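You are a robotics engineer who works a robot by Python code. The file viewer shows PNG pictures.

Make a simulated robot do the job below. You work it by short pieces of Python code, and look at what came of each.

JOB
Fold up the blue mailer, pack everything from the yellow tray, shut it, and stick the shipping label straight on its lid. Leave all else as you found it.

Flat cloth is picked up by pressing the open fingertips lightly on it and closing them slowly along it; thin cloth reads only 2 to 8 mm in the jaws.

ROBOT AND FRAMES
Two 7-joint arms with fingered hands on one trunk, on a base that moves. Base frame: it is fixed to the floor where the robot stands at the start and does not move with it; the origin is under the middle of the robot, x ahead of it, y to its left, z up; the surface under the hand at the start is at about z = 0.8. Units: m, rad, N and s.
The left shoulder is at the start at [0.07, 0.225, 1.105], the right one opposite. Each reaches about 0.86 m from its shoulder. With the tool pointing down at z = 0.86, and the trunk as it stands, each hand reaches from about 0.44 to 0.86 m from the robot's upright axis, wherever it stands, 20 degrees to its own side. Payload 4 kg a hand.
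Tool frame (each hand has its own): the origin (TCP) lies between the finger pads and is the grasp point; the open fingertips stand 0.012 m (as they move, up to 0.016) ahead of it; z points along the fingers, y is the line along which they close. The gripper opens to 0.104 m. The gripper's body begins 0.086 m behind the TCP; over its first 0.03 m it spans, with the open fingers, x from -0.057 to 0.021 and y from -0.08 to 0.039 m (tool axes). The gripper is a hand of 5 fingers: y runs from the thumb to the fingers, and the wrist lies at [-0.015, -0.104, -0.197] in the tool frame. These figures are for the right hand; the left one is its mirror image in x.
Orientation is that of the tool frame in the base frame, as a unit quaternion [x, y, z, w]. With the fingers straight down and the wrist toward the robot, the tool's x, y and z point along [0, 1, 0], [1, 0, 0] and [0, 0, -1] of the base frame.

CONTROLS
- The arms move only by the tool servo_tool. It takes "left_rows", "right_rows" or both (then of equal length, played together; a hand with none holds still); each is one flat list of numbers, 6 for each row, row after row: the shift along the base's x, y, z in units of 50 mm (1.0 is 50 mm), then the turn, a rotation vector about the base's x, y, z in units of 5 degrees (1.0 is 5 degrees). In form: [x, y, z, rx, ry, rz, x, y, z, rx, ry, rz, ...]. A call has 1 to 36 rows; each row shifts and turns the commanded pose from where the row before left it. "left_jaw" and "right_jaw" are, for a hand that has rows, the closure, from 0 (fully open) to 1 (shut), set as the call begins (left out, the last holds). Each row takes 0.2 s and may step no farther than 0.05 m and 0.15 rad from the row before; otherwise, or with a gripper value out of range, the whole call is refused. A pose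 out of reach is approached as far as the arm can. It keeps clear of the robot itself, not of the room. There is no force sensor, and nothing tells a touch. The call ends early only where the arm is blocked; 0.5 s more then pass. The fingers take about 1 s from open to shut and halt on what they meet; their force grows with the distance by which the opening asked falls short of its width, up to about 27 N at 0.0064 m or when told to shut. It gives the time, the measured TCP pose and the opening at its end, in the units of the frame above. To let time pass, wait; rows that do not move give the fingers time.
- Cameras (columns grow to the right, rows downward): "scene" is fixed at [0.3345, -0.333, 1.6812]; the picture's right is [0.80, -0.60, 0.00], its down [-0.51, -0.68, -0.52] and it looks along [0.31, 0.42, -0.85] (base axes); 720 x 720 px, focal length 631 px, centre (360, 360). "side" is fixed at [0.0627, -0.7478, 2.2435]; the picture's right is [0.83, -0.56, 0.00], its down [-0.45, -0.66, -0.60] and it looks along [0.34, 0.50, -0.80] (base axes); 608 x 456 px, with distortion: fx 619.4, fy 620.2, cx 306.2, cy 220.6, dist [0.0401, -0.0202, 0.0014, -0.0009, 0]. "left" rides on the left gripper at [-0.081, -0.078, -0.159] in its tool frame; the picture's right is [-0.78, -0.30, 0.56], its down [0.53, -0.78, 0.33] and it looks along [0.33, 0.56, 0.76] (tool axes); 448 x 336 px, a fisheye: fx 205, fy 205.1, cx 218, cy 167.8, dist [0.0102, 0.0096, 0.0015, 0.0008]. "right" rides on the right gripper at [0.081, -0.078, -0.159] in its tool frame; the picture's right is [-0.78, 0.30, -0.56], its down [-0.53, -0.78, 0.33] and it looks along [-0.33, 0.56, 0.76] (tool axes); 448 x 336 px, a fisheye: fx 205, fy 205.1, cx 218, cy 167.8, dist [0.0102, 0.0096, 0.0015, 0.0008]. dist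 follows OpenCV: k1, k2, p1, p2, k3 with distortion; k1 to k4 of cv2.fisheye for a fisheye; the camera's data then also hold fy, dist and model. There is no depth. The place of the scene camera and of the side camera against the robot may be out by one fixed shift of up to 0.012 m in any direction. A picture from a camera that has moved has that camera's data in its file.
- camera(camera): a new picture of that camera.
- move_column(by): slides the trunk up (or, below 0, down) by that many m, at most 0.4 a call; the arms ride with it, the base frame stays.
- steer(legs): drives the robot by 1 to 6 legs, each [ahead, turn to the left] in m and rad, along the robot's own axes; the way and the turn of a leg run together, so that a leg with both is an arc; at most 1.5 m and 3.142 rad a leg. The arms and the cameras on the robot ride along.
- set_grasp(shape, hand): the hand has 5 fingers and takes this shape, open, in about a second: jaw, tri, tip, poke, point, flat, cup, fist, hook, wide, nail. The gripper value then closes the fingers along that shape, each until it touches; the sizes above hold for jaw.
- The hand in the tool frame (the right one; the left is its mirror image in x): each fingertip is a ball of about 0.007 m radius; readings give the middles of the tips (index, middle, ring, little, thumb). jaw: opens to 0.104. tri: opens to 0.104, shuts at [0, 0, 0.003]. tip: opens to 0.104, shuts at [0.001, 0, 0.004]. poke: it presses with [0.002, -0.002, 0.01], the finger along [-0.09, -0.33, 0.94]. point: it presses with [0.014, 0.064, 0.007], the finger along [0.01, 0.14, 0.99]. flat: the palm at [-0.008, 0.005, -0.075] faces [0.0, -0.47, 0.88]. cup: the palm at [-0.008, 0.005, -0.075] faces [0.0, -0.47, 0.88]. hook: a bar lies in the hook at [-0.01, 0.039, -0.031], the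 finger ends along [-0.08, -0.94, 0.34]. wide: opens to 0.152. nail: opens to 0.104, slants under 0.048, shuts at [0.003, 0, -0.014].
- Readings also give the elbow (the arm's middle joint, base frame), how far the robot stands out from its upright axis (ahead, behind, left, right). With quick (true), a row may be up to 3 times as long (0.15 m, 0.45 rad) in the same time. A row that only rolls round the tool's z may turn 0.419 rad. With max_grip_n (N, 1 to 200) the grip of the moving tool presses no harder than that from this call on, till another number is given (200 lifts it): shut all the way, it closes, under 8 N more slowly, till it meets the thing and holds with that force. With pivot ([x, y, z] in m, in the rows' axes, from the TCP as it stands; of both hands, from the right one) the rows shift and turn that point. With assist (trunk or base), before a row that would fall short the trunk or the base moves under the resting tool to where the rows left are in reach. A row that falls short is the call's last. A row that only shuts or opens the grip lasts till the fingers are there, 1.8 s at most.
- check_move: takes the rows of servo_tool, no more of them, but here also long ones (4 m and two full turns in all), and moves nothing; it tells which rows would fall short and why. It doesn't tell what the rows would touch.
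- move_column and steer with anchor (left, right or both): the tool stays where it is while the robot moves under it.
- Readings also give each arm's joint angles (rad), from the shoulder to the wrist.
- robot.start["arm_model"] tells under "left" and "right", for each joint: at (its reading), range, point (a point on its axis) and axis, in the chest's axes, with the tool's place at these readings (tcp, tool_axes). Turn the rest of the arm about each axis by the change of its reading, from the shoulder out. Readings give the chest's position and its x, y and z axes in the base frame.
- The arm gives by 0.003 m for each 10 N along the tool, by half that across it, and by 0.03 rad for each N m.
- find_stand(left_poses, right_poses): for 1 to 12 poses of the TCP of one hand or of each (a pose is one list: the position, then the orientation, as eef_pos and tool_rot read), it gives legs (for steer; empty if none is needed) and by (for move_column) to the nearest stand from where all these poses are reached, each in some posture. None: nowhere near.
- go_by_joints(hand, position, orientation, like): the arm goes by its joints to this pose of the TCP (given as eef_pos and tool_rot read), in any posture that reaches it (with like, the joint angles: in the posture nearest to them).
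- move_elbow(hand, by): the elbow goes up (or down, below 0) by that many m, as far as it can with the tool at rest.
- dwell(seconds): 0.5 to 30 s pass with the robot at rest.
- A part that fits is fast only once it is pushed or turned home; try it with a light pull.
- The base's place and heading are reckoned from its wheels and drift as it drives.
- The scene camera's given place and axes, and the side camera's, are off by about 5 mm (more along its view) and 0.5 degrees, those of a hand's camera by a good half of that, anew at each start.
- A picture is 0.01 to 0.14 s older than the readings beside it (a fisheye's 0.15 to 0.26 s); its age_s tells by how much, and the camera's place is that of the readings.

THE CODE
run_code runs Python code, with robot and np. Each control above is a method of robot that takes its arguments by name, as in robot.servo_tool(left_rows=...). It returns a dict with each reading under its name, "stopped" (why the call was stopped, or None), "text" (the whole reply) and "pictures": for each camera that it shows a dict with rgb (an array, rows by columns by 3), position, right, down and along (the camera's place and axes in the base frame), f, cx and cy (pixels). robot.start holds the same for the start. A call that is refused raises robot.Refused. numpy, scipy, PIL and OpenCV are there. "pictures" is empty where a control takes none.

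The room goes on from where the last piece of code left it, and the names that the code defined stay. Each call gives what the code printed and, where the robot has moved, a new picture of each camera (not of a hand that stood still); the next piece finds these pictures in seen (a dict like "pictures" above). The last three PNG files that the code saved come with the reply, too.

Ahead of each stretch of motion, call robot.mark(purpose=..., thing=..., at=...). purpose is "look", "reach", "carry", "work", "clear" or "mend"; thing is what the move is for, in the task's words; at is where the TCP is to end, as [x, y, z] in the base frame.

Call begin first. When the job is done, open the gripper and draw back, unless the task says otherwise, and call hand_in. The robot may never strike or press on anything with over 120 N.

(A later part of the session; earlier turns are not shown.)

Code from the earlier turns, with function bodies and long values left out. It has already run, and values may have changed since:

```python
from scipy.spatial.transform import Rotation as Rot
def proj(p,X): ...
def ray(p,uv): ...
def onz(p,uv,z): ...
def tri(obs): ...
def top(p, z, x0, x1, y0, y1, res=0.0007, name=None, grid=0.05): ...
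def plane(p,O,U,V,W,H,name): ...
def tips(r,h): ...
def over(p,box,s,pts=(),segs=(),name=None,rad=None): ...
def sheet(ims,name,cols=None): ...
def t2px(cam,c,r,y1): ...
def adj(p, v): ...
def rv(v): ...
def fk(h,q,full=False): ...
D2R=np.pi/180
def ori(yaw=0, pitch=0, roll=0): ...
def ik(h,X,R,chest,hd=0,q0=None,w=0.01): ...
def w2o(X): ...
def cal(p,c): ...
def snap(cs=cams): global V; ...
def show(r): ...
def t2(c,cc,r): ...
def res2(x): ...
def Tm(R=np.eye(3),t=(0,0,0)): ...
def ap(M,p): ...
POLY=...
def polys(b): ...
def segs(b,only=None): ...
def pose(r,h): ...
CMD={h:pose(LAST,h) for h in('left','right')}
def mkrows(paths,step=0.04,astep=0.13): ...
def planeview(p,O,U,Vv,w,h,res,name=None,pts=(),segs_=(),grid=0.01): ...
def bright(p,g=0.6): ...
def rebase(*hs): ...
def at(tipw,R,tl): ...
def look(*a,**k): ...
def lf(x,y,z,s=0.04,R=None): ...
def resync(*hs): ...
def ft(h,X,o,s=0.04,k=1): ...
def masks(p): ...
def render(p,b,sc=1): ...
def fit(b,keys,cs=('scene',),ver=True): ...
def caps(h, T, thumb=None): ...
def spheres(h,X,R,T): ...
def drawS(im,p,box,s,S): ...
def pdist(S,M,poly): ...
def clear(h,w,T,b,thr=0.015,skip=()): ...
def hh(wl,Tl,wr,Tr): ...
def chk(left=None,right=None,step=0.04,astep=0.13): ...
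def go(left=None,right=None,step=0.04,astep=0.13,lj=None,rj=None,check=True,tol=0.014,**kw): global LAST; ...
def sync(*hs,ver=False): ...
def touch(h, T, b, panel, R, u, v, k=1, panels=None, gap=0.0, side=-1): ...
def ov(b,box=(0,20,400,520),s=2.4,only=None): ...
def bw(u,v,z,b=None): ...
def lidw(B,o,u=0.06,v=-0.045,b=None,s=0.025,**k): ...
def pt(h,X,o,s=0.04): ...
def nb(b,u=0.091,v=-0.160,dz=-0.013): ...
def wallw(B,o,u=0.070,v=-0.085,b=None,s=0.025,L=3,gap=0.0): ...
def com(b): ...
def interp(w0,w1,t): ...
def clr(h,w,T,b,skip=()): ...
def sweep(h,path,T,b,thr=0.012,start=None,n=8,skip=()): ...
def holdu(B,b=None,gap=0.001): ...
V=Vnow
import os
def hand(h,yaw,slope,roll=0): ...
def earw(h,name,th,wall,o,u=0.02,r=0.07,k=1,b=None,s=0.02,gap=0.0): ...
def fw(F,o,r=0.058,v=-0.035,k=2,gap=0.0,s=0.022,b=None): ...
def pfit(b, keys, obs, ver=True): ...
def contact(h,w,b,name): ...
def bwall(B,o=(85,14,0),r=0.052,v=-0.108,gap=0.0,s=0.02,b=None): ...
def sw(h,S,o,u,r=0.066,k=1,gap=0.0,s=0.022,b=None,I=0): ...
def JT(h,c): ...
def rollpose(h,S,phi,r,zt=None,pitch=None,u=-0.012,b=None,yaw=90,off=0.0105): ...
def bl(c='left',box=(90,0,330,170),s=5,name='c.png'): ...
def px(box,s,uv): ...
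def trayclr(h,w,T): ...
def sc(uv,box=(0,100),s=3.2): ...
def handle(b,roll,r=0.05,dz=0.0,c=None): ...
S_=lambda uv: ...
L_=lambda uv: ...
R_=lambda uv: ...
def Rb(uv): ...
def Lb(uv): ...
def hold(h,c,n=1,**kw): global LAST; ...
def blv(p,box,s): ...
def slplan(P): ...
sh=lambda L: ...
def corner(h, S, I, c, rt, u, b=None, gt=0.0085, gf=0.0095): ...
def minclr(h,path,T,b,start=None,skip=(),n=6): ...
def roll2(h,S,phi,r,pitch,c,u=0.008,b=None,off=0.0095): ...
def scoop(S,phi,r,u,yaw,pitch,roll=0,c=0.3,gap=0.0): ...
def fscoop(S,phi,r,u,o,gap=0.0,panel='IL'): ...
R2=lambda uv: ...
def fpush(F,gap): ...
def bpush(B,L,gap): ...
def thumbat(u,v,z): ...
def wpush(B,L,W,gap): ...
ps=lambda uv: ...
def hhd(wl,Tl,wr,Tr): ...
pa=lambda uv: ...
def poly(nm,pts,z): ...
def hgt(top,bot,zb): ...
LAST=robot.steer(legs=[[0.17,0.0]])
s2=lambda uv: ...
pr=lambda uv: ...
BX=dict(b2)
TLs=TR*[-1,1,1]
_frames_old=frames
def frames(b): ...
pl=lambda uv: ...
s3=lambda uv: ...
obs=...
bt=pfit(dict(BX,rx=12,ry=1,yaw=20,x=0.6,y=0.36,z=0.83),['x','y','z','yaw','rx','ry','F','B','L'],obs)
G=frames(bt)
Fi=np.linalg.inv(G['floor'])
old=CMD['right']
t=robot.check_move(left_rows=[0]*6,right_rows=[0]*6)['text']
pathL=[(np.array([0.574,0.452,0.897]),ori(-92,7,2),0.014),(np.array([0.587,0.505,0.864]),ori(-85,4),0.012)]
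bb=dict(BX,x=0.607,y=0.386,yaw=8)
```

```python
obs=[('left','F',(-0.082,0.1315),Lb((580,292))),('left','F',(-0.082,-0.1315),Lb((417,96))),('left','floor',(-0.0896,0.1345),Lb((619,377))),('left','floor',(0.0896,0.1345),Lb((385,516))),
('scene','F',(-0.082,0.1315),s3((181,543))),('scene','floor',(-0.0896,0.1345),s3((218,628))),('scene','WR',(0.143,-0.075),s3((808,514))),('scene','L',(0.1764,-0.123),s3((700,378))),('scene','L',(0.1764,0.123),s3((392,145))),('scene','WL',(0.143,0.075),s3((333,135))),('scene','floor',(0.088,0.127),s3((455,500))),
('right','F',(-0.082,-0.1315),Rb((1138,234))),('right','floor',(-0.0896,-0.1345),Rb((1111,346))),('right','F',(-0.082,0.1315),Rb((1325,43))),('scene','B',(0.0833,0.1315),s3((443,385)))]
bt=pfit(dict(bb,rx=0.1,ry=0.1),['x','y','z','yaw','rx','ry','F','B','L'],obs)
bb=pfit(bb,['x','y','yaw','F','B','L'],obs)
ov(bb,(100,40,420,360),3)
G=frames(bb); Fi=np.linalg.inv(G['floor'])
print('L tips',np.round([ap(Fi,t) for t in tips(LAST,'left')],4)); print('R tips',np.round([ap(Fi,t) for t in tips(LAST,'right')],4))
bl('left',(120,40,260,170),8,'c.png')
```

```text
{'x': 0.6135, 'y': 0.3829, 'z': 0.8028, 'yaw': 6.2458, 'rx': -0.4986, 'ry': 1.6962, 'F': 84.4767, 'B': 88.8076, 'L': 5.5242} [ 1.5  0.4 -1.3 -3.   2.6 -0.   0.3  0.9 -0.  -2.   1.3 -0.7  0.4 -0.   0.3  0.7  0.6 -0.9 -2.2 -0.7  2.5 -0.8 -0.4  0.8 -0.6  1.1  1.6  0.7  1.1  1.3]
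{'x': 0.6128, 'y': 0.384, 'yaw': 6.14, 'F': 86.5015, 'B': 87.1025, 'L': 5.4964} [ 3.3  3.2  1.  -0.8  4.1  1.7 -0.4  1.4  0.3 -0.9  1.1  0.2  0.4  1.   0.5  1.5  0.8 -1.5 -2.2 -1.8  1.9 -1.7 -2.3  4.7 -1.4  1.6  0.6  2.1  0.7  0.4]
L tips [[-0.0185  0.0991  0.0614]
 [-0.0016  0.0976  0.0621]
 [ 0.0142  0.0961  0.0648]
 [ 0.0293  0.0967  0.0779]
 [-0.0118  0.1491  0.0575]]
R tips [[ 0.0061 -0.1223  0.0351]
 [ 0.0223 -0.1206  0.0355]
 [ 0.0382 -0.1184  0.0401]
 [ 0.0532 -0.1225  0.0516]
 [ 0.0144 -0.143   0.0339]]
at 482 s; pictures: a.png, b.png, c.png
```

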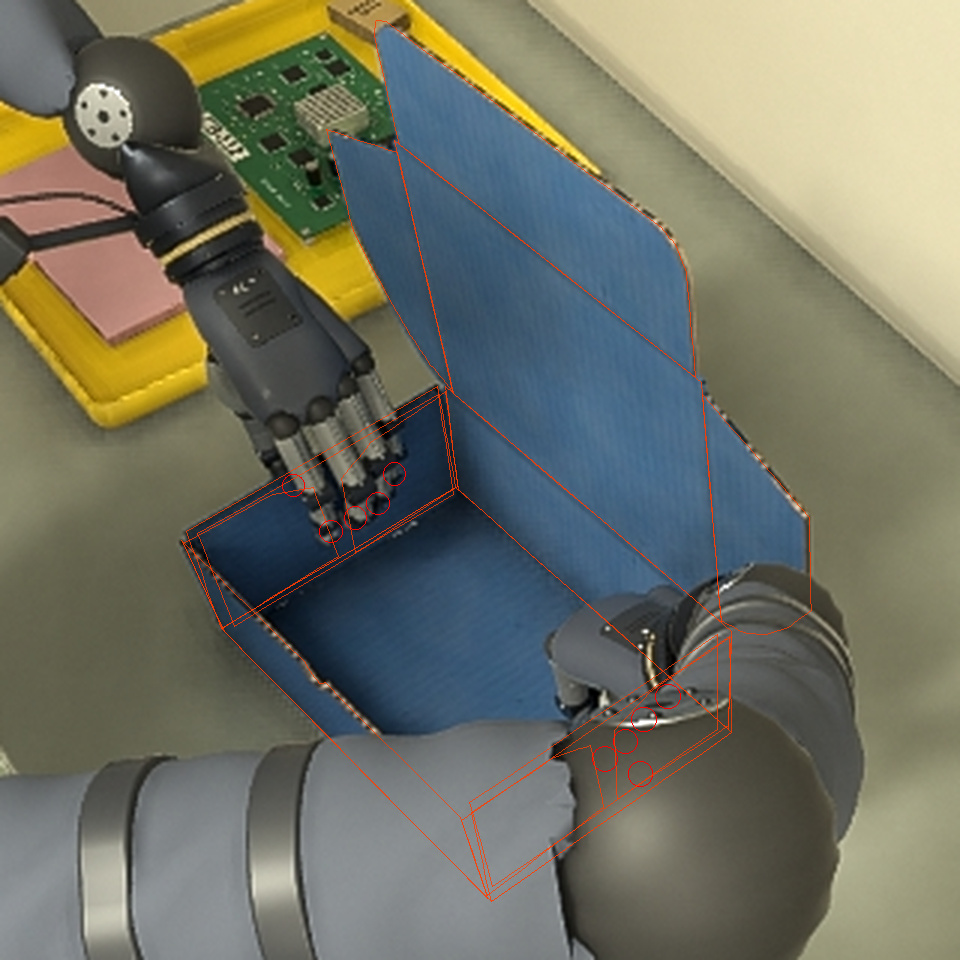

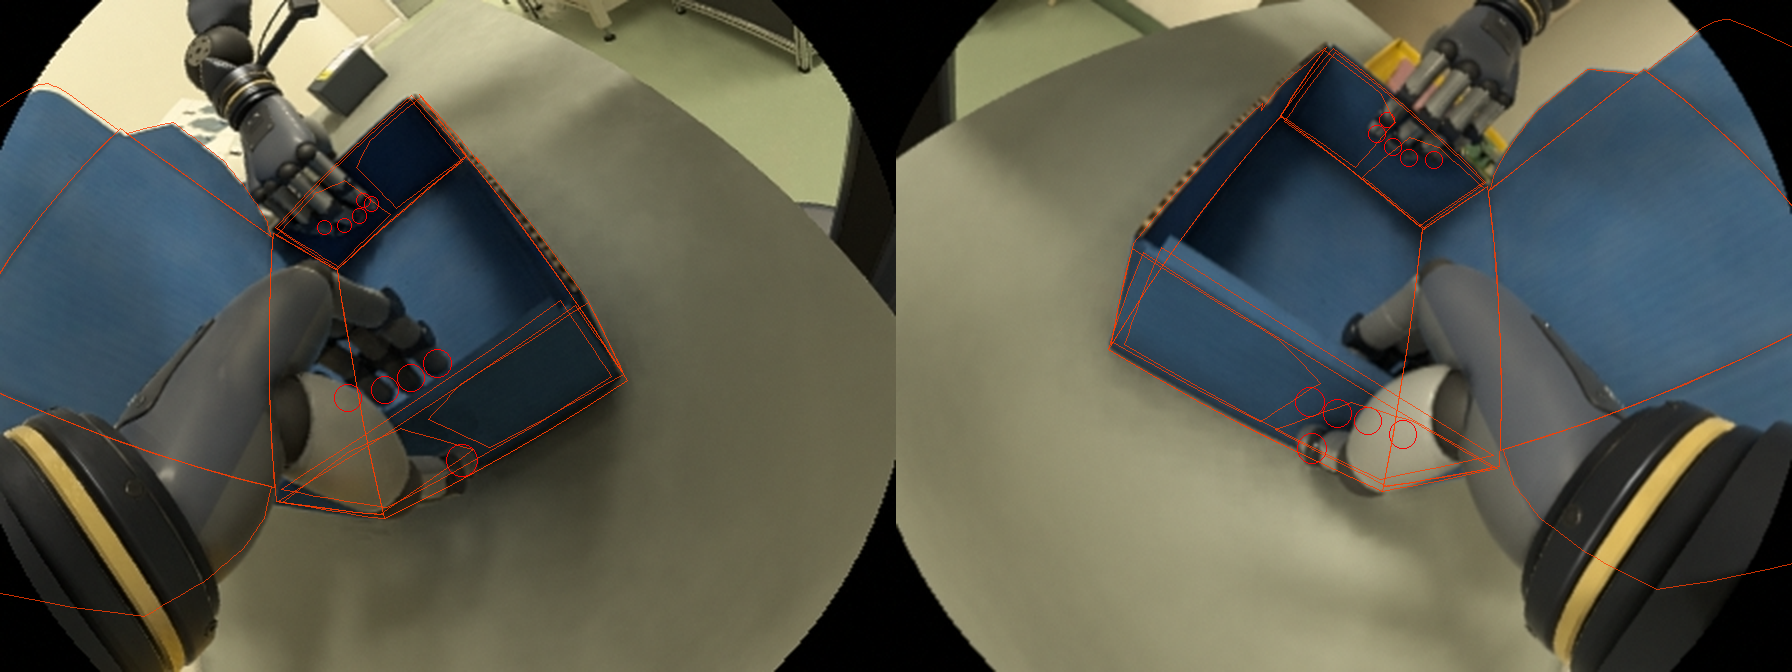

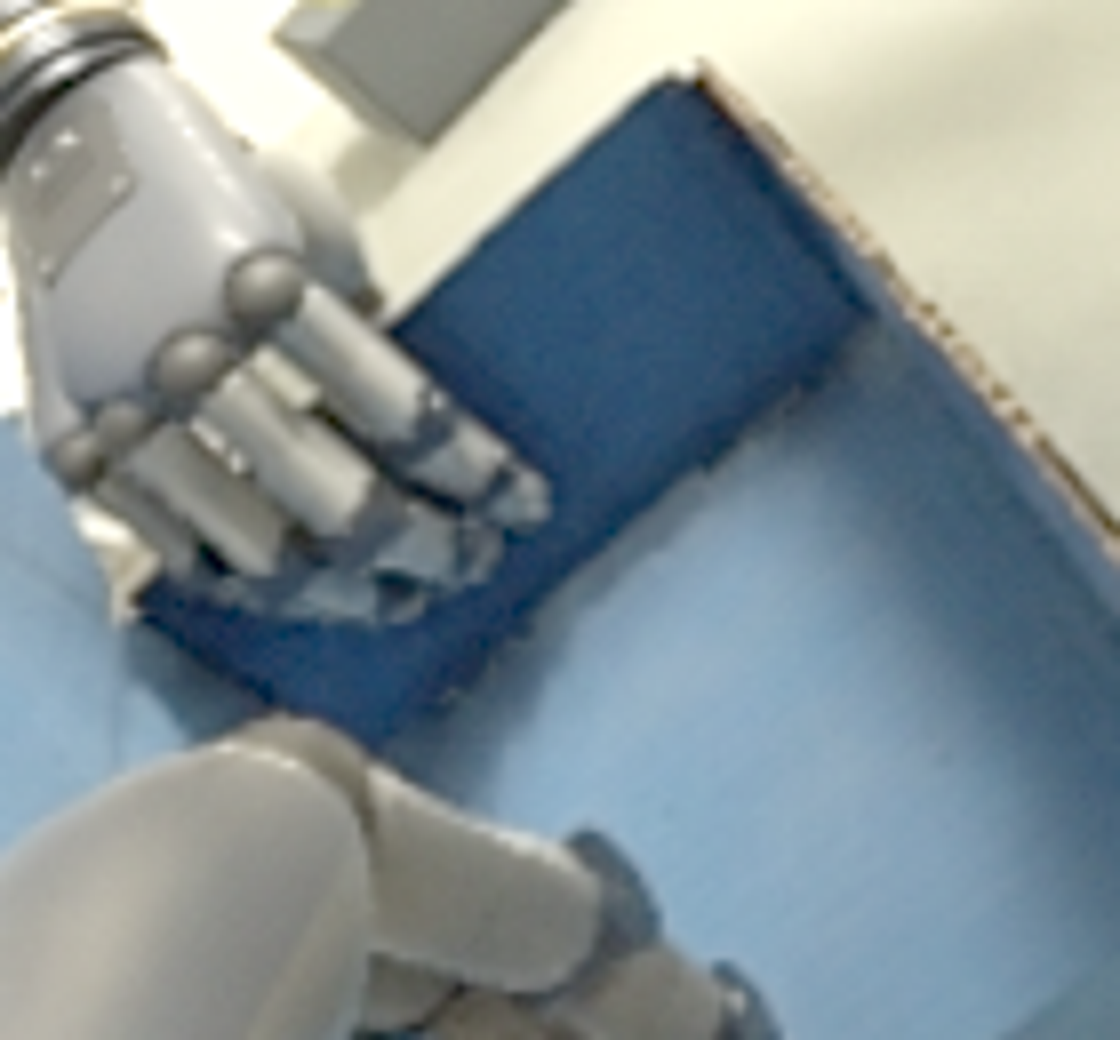

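```python
BX=bb
robot.mark(purpose='clear',thing='mailer left wall',at=[0.584,0.510,0.925])
go(left=[(np.array([0.586,0.511,0.885]),ori(-86,4),0.025),(np.array([0.584,0.510,0.925]),ori(-88,5),0.04)])
look(BX); ov(BX,(100,40,420,360),3); bl('right',(100,80,260,220),8,'c.png')
```

```text
3 rows: every row is in reach
left t 482.7 pos [0.5842 0.5112 0.9254] err mm [0.2 1.2 0.4] deg [-1.3 -0.7 -0.1] gap 0.0359 q [1.791, 1.127, -2.049, 2.091, -1.047, 0.682, 2.25] el [0.4148, 0.8758, 1.1983]
at 483 s; pictures: scene, left, side, a.png, b.png, c.png
```

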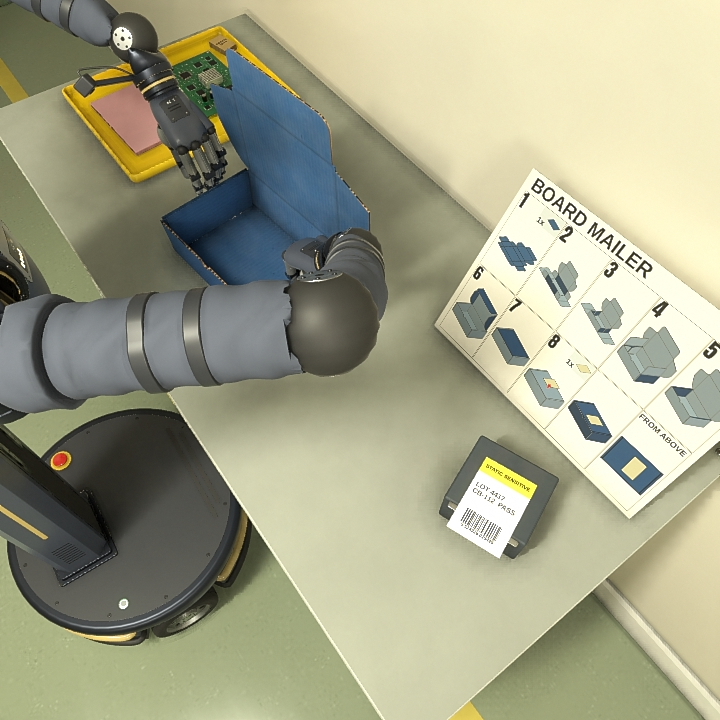

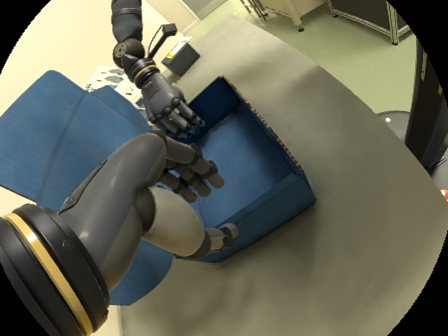

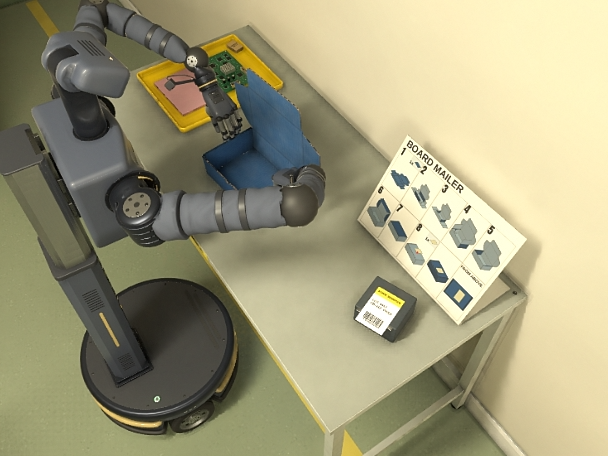

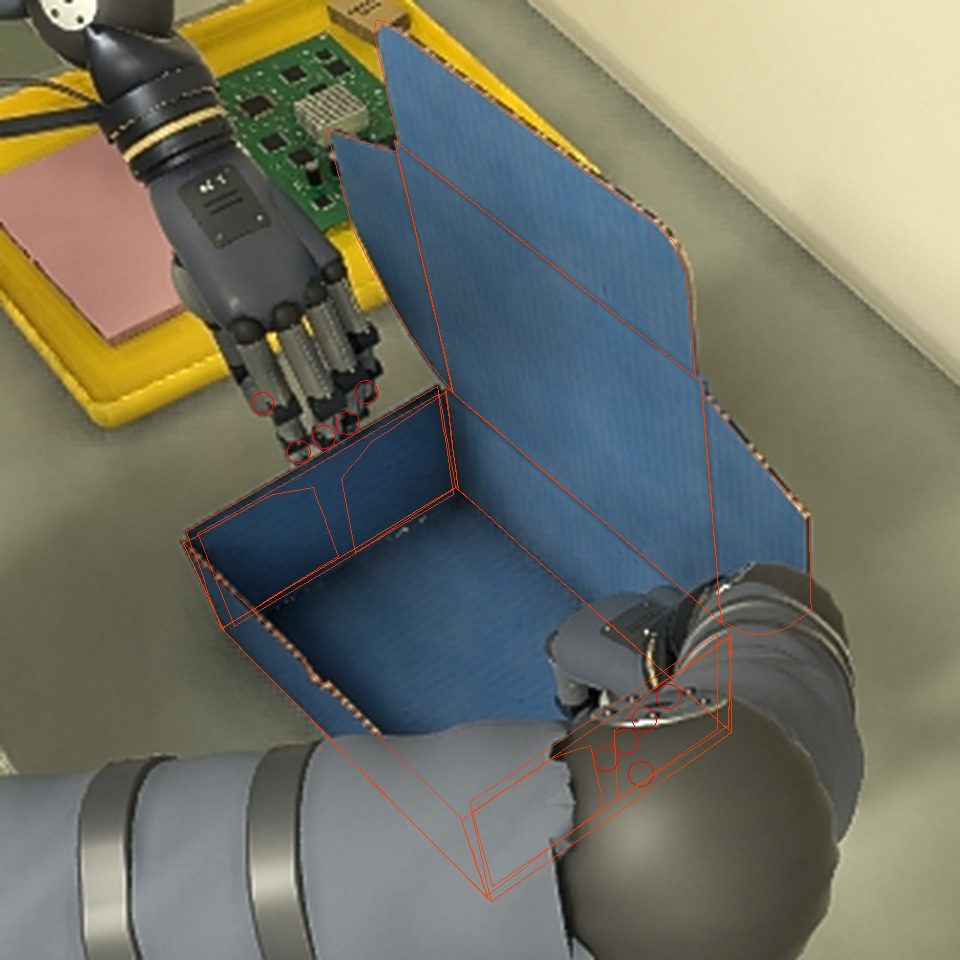

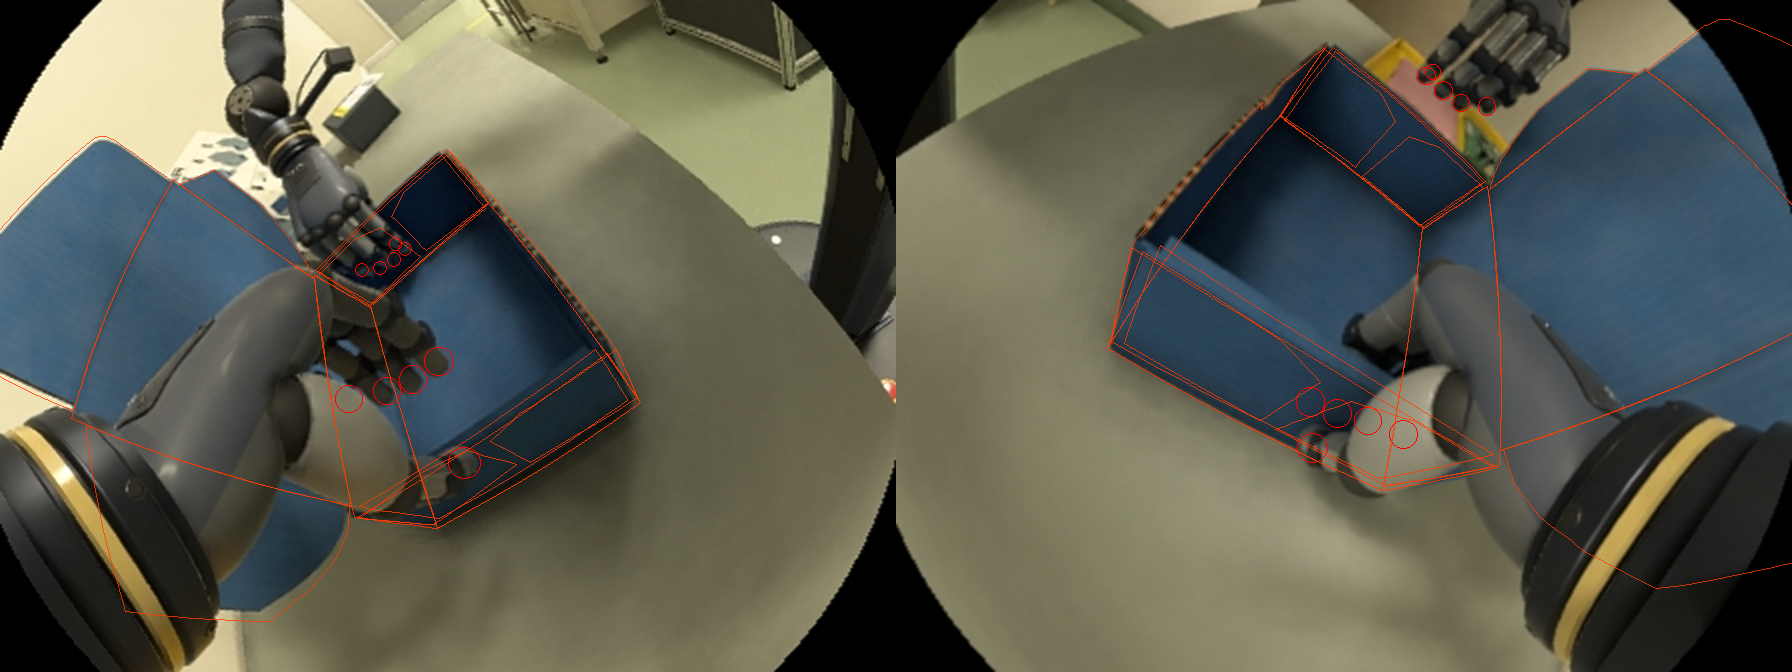

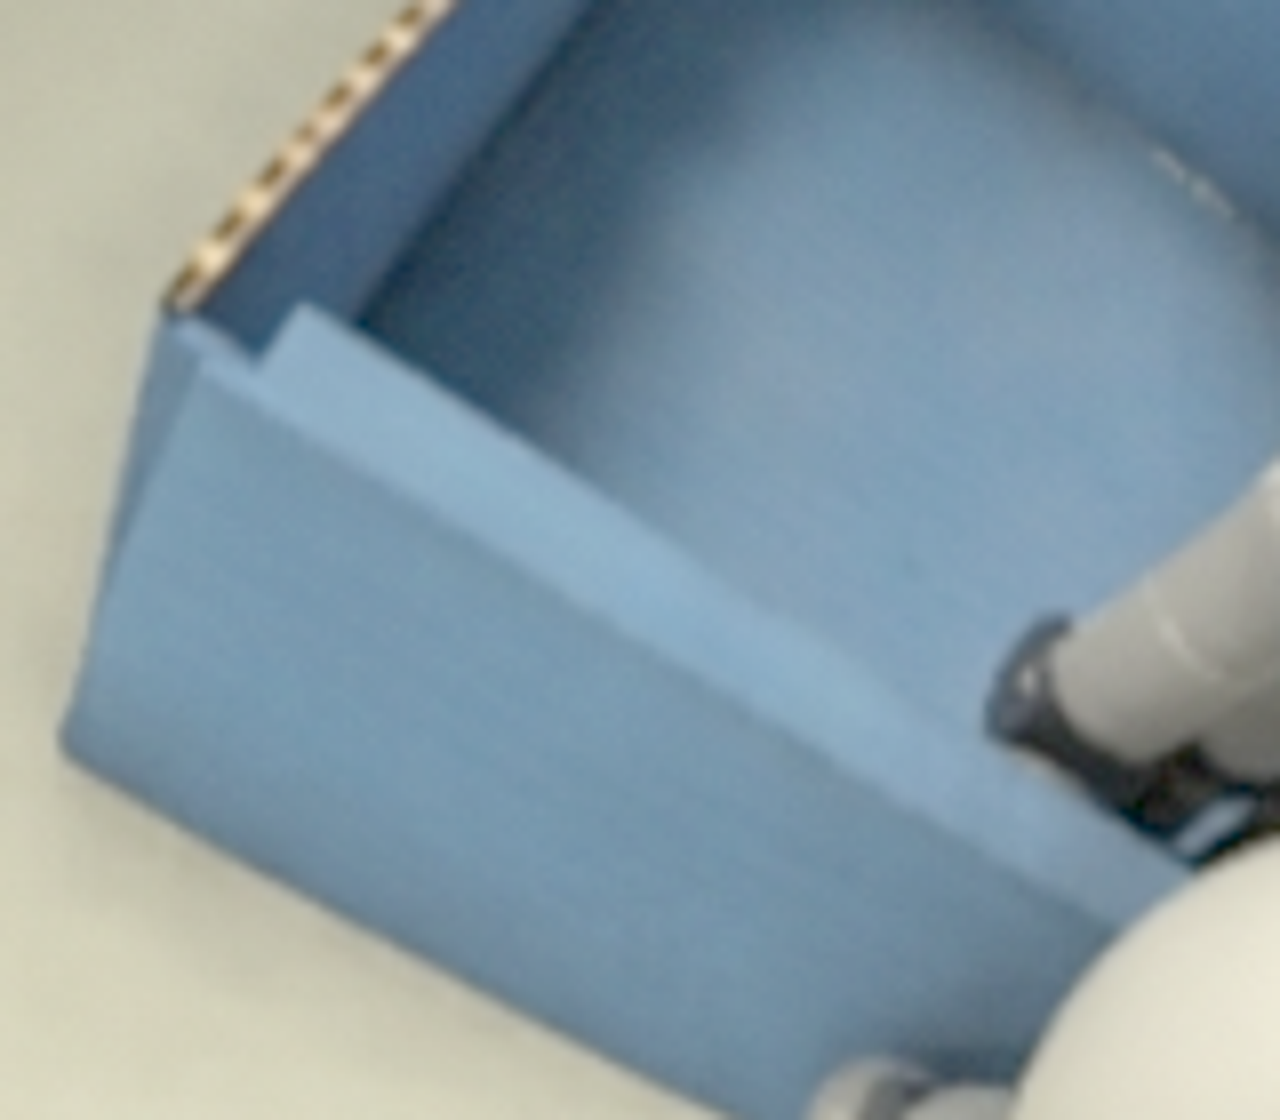

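```python
RpL=ori(BX['yaw']-110,12,11); offs=[RpL@t for t in TLs]
XpL=bw(-0.056,-0.1290,0.890+0.007)-offs[0]
wr=pose(LAST,'right'); TRr=np.array(LAST['right_fingertips'])
pathL=[(np.array([0.572,0.40,0.94]),ori(-97,10,6),0.04),(XpL+[-0.008,0.02,0.028],RpL,0.04),(XpL+[0,0,0.011],RpL,0.02)]
print(XpL,hhd((XpL,RpL),TLs,wr,TRr))
Xr,Rr=CMD['right']
robot.mark(purpose='reach',thing='mailer right wall top',at=[float(x) for x in pathL[-1][0]])
go(left=pathL,right=[(Xr,Rr)],lj=1.0,rj=1.0,max_grip_n=200)
print(np.round(tips(LAST,'left'),4)); print(LAST['left_fingertips']); print(LAST['right_fingertips'],LAST['right_eef_pos'])
look(BX); ov(BX,(100,40,420,360),3); bl('right',(100,80,260,220),8,'c.png')
```

```text
[0.577  0.2536 0.901 ] (np.float64(0.0081855832195191), 'f3', 'th')
9 rows: every row is in reach
left t 485.1 pos [0.5777 0.251  0.9094] err mm [ 0.7 -2.6 -2.6] deg [-1.5 -0.5 -0.4] gap 0.0 q [1.712, 0.365, -2.039, 1.881, -1.213, 0.255, 2.459] el [0.5636, 0.6786, 1.2096]
right t 485.1 pos [0.6368 0.2583 0.8383] err mm [ 0.  -0.  -0.2] deg [-1.4  0.1 -0.1] gap 0.0031 q [1.787, 0.586, -2.358, 1.679, -0.436, 0.534, 1.637] el [0.4923, -0.043, 1.2202]
[[0.5709 0.2475 0.9061]
 [0.5869 0.2447 0.9097]
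 [0.6029 0.2402 0.9158]
 [0.6155 0.2393 0.9309]
 [0.5783 0.2496 0.9105]]
[[-0.0063, 0.0044, 0.0031], [0.0103, 0.0034, 0.0027], [0.0278, 0.0044, 0.0003], [0.0431, 0.0051, -0.012], [0.0011, 0.0014, -0.0006]]
[[0.0072, 0.0028, 0.0021], [-0.0121, 0.005, 0.0015], [-0.0275, 0.0064, -0.0004], [-0.0429, 0.0069, -0.011], [-0.0049, -0.0144, 0.003]] [0.6368, 0.2583, 0.8383]
at 485 s; pictures: scene, right, left, side, a.png, b.png, c.png
```

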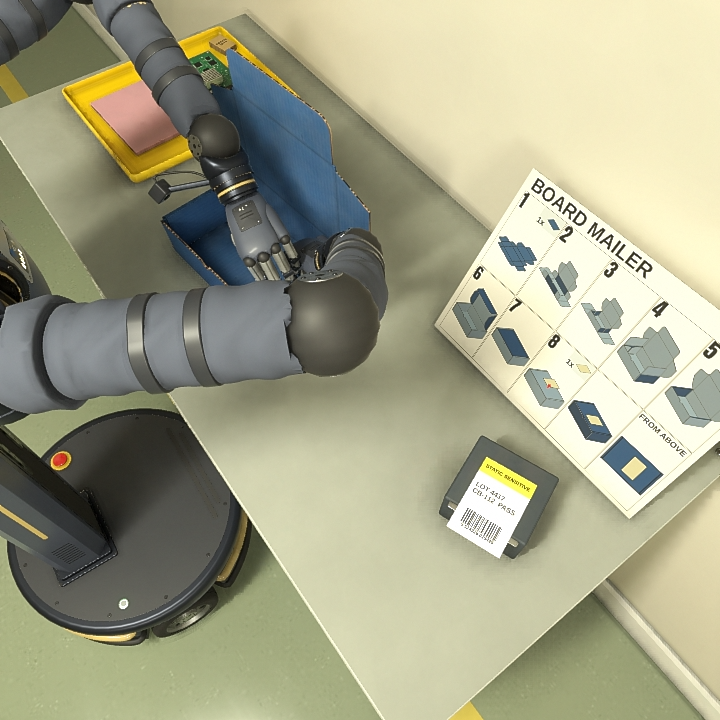

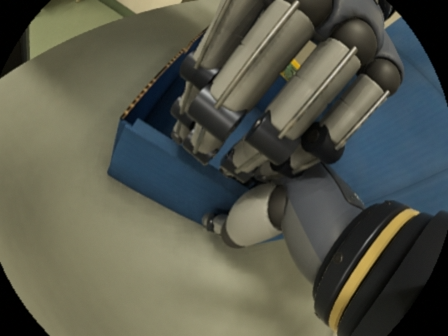

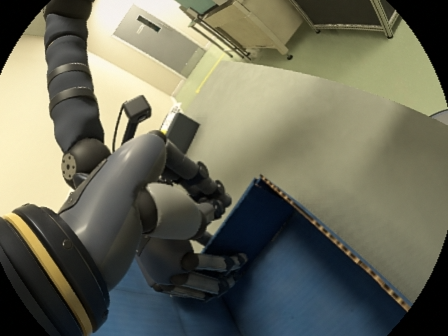

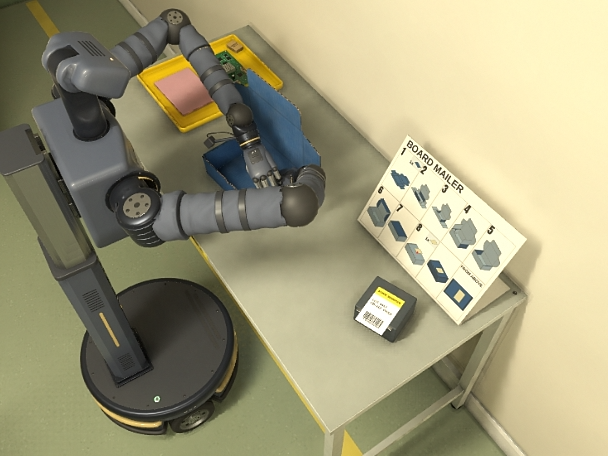

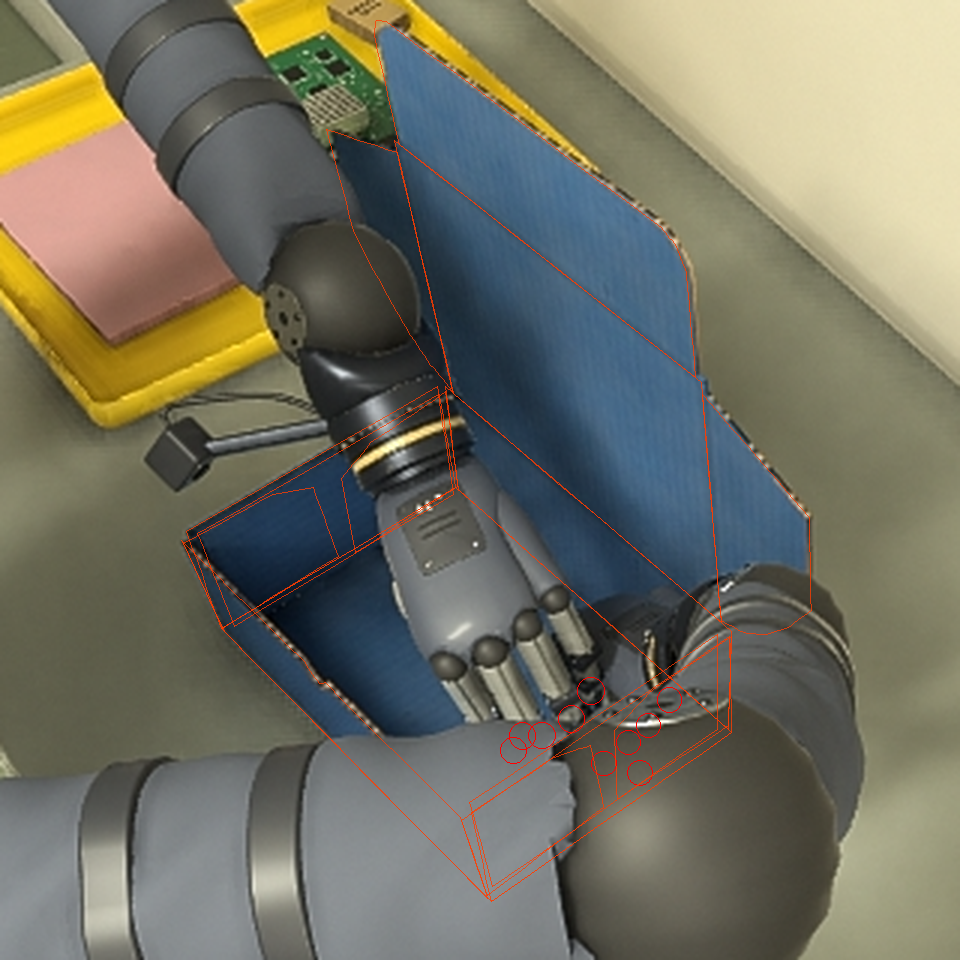

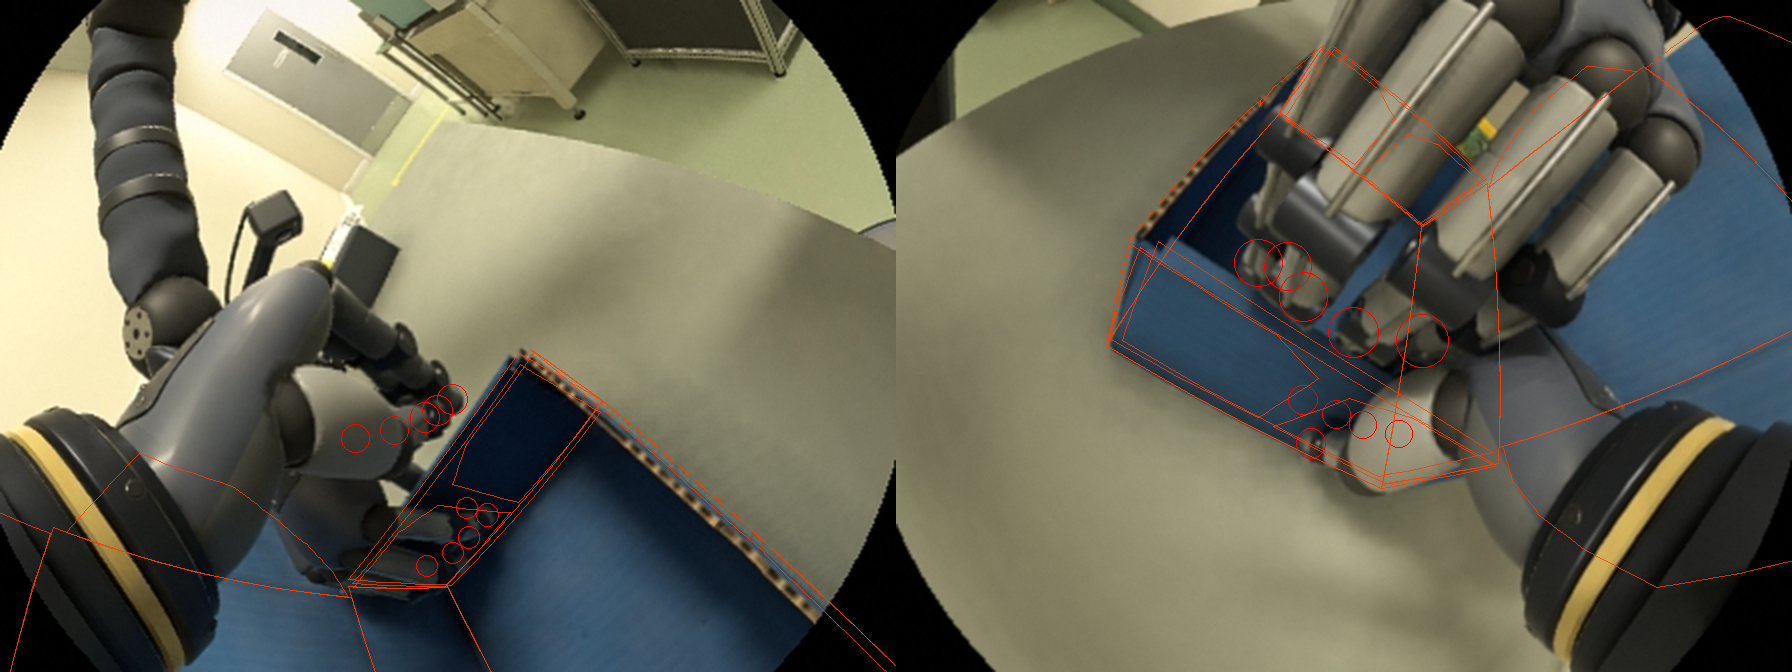

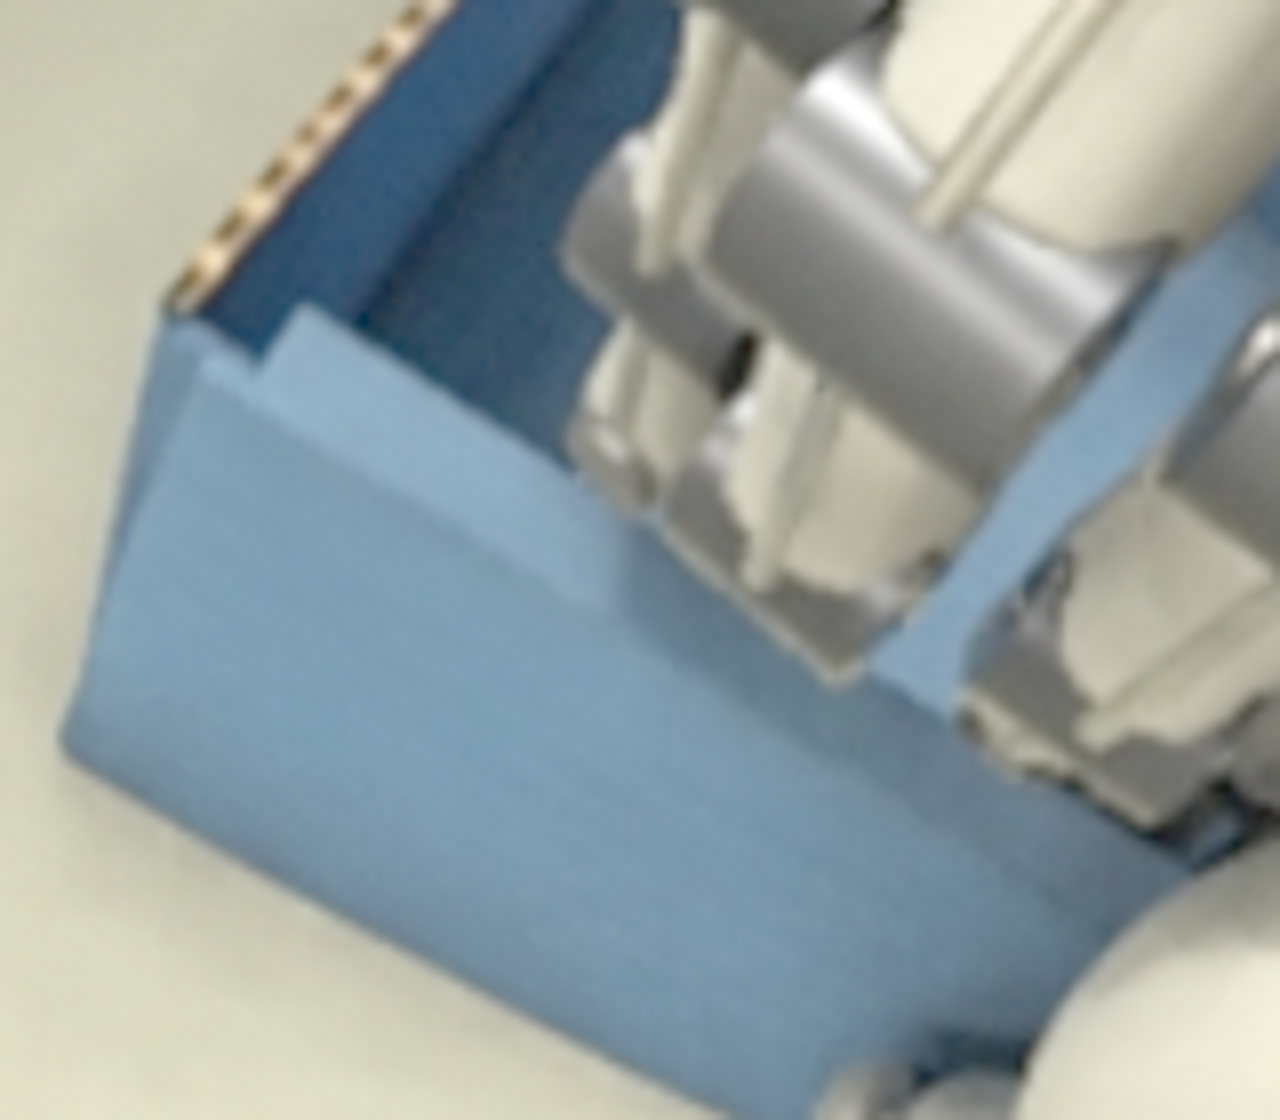

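```python
bl('left',(180,150,300,270),9,'b.png')
pr=lambda uv:px((100,80),8,uv)
for uv,z in(((305,303),0.889),((305,303),0.892),((1195,870),0.889),((197,372),0.888),((197,372),0.891),((1120,925),0.888)):
    X=onz(V['right'],pr(uv),z); print(uv,np.round(X,4))
print(V['left']['position'],pose(LAST,'left')[0]+pose(LAST,'left')[1]@[-0.081,-0.078,-0.159])
```

```text
(305, 303) [0.5437 0.2497 0.889 ]
(305, 303) [0.5443 0.2473 0.892 ]
(1195, 870) [0.6396 0.2607 0.889 ]
(197, 372) [0.541  0.2386 0.888 ]
(197, 372) [0.5417 0.2366 0.891 ]
(1120, 925) [0.6338 0.2504 0.888 ]
[0.5018 0.3821 1.0223] [0.5006 0.3861 1.0265]
at 485 s; pictures: b.png
```

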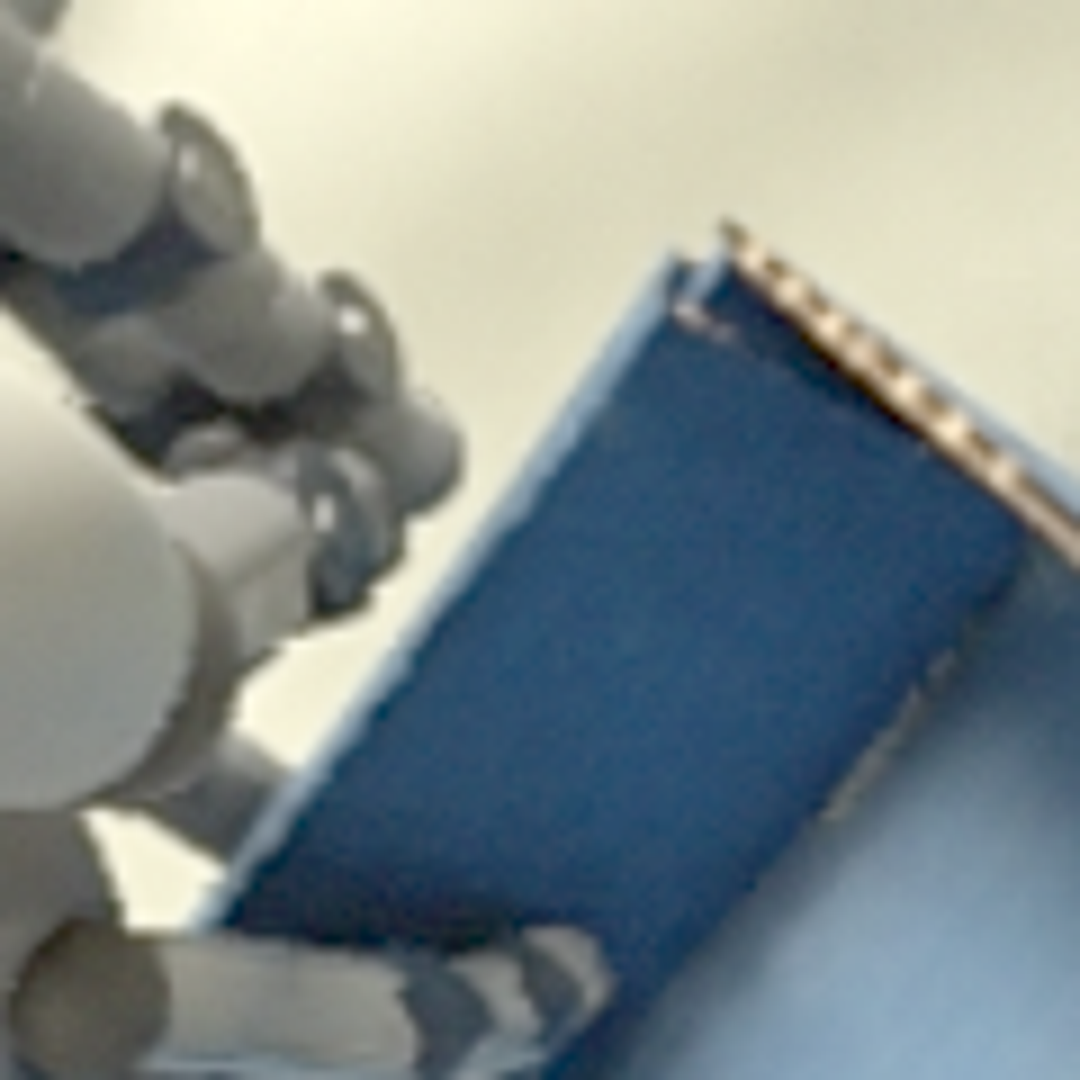

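```python
pl=lambda uv:px((180,150),9,uv)
A,e=tri([(V['right'],pr((305,303))),(V['left'],pl((672,312)))]); print(np.round(A,4),np.round(e,1))
B_,e=tri([(V['right'],pr((197,372))),(V['left'],pl((672,253)))]); print(np.round(B_,4),np.round(e,1))
print('index tip seen in left cam vs proj',pl((420,462)),proj(V['left'],tips(LAST,'left')[0]))
```

```text
[0.5445 0.2483 0.8909] [[ 0.7  0.3]
 [ 0.3 -0.5]]
[0.5415 0.2391 0.8875] [[ 0.8  0.4]
 [ 0.3 -0.5]]
index tip seen in left cam vs proj (226.16666666666666, 200.83333333333334) [225.542  199.1359]
at 485 s; pictures: none, as the robot has not moved
```

```python
robot.mark(purpose='work',thing='mailer right wall top (seat tabs)',at=[0.576,0.2532,0.8895])
hold('right',1.0,1,max_grip_n=9)
go(left=[(np.array([0.576,0.2532,0.900]),RpL,0.007),(np.array([0.576,0.2532,0.8895]),RpL,0.003)],tol=0.018)
print(np.round(tips(LAST,'left'),4)); print(LAST['right_fingertips'],LAST['right_eef_pos'])
look(BX); bl('left',(180,150,300,270),9,'b.png'); bl('right',(100,80,260,220),8,'c.png'); os.remove('a.png')
```

```text
t 485.8 None [0.6363, 0.2586, 0.8385] 0.0049 [[0.004, 0.0041, 0.0026], [-0.0111, 0.0047, 0.0021], [-0.0269, 0.0074, 0.0005], [-0.0432, 0.0061, -0.0119], [-0.0059, -0.0143, 0.0022]]
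6 rows: every row is in reach
left t 487.5 pos [0.5742 0.2508 0.8972] err mm [-1.8 -2.4  7.7] deg [-2.3 -0.5 -0.2] gap 0.0 q [1.689, 0.358, -2.059, 1.876, -1.229, 0.216, 2.452] el [0.5639, 0.6772, 1.2007]
[[0.5678 0.2505 0.8924]
 [0.5833 0.2425 0.897 ]
 [0.5998 0.2452 0.9037]
 [0.6119 0.2436 0.9179]
 [0.5769 0.2507 0.8967]]
[[0.0061, 0.0038, 0.0029], [-0.0109, 0.0064, 0.0026], [-0.0269, 0.0074, 0.0005], [-0.0432, 0.0061, -0.0119], [-0.0048, -0.0146, 0.0036]] [0.6367, 0.2597, 0.8374]
at 488 s; pictures: scene, left, side, b.png, c.png
```

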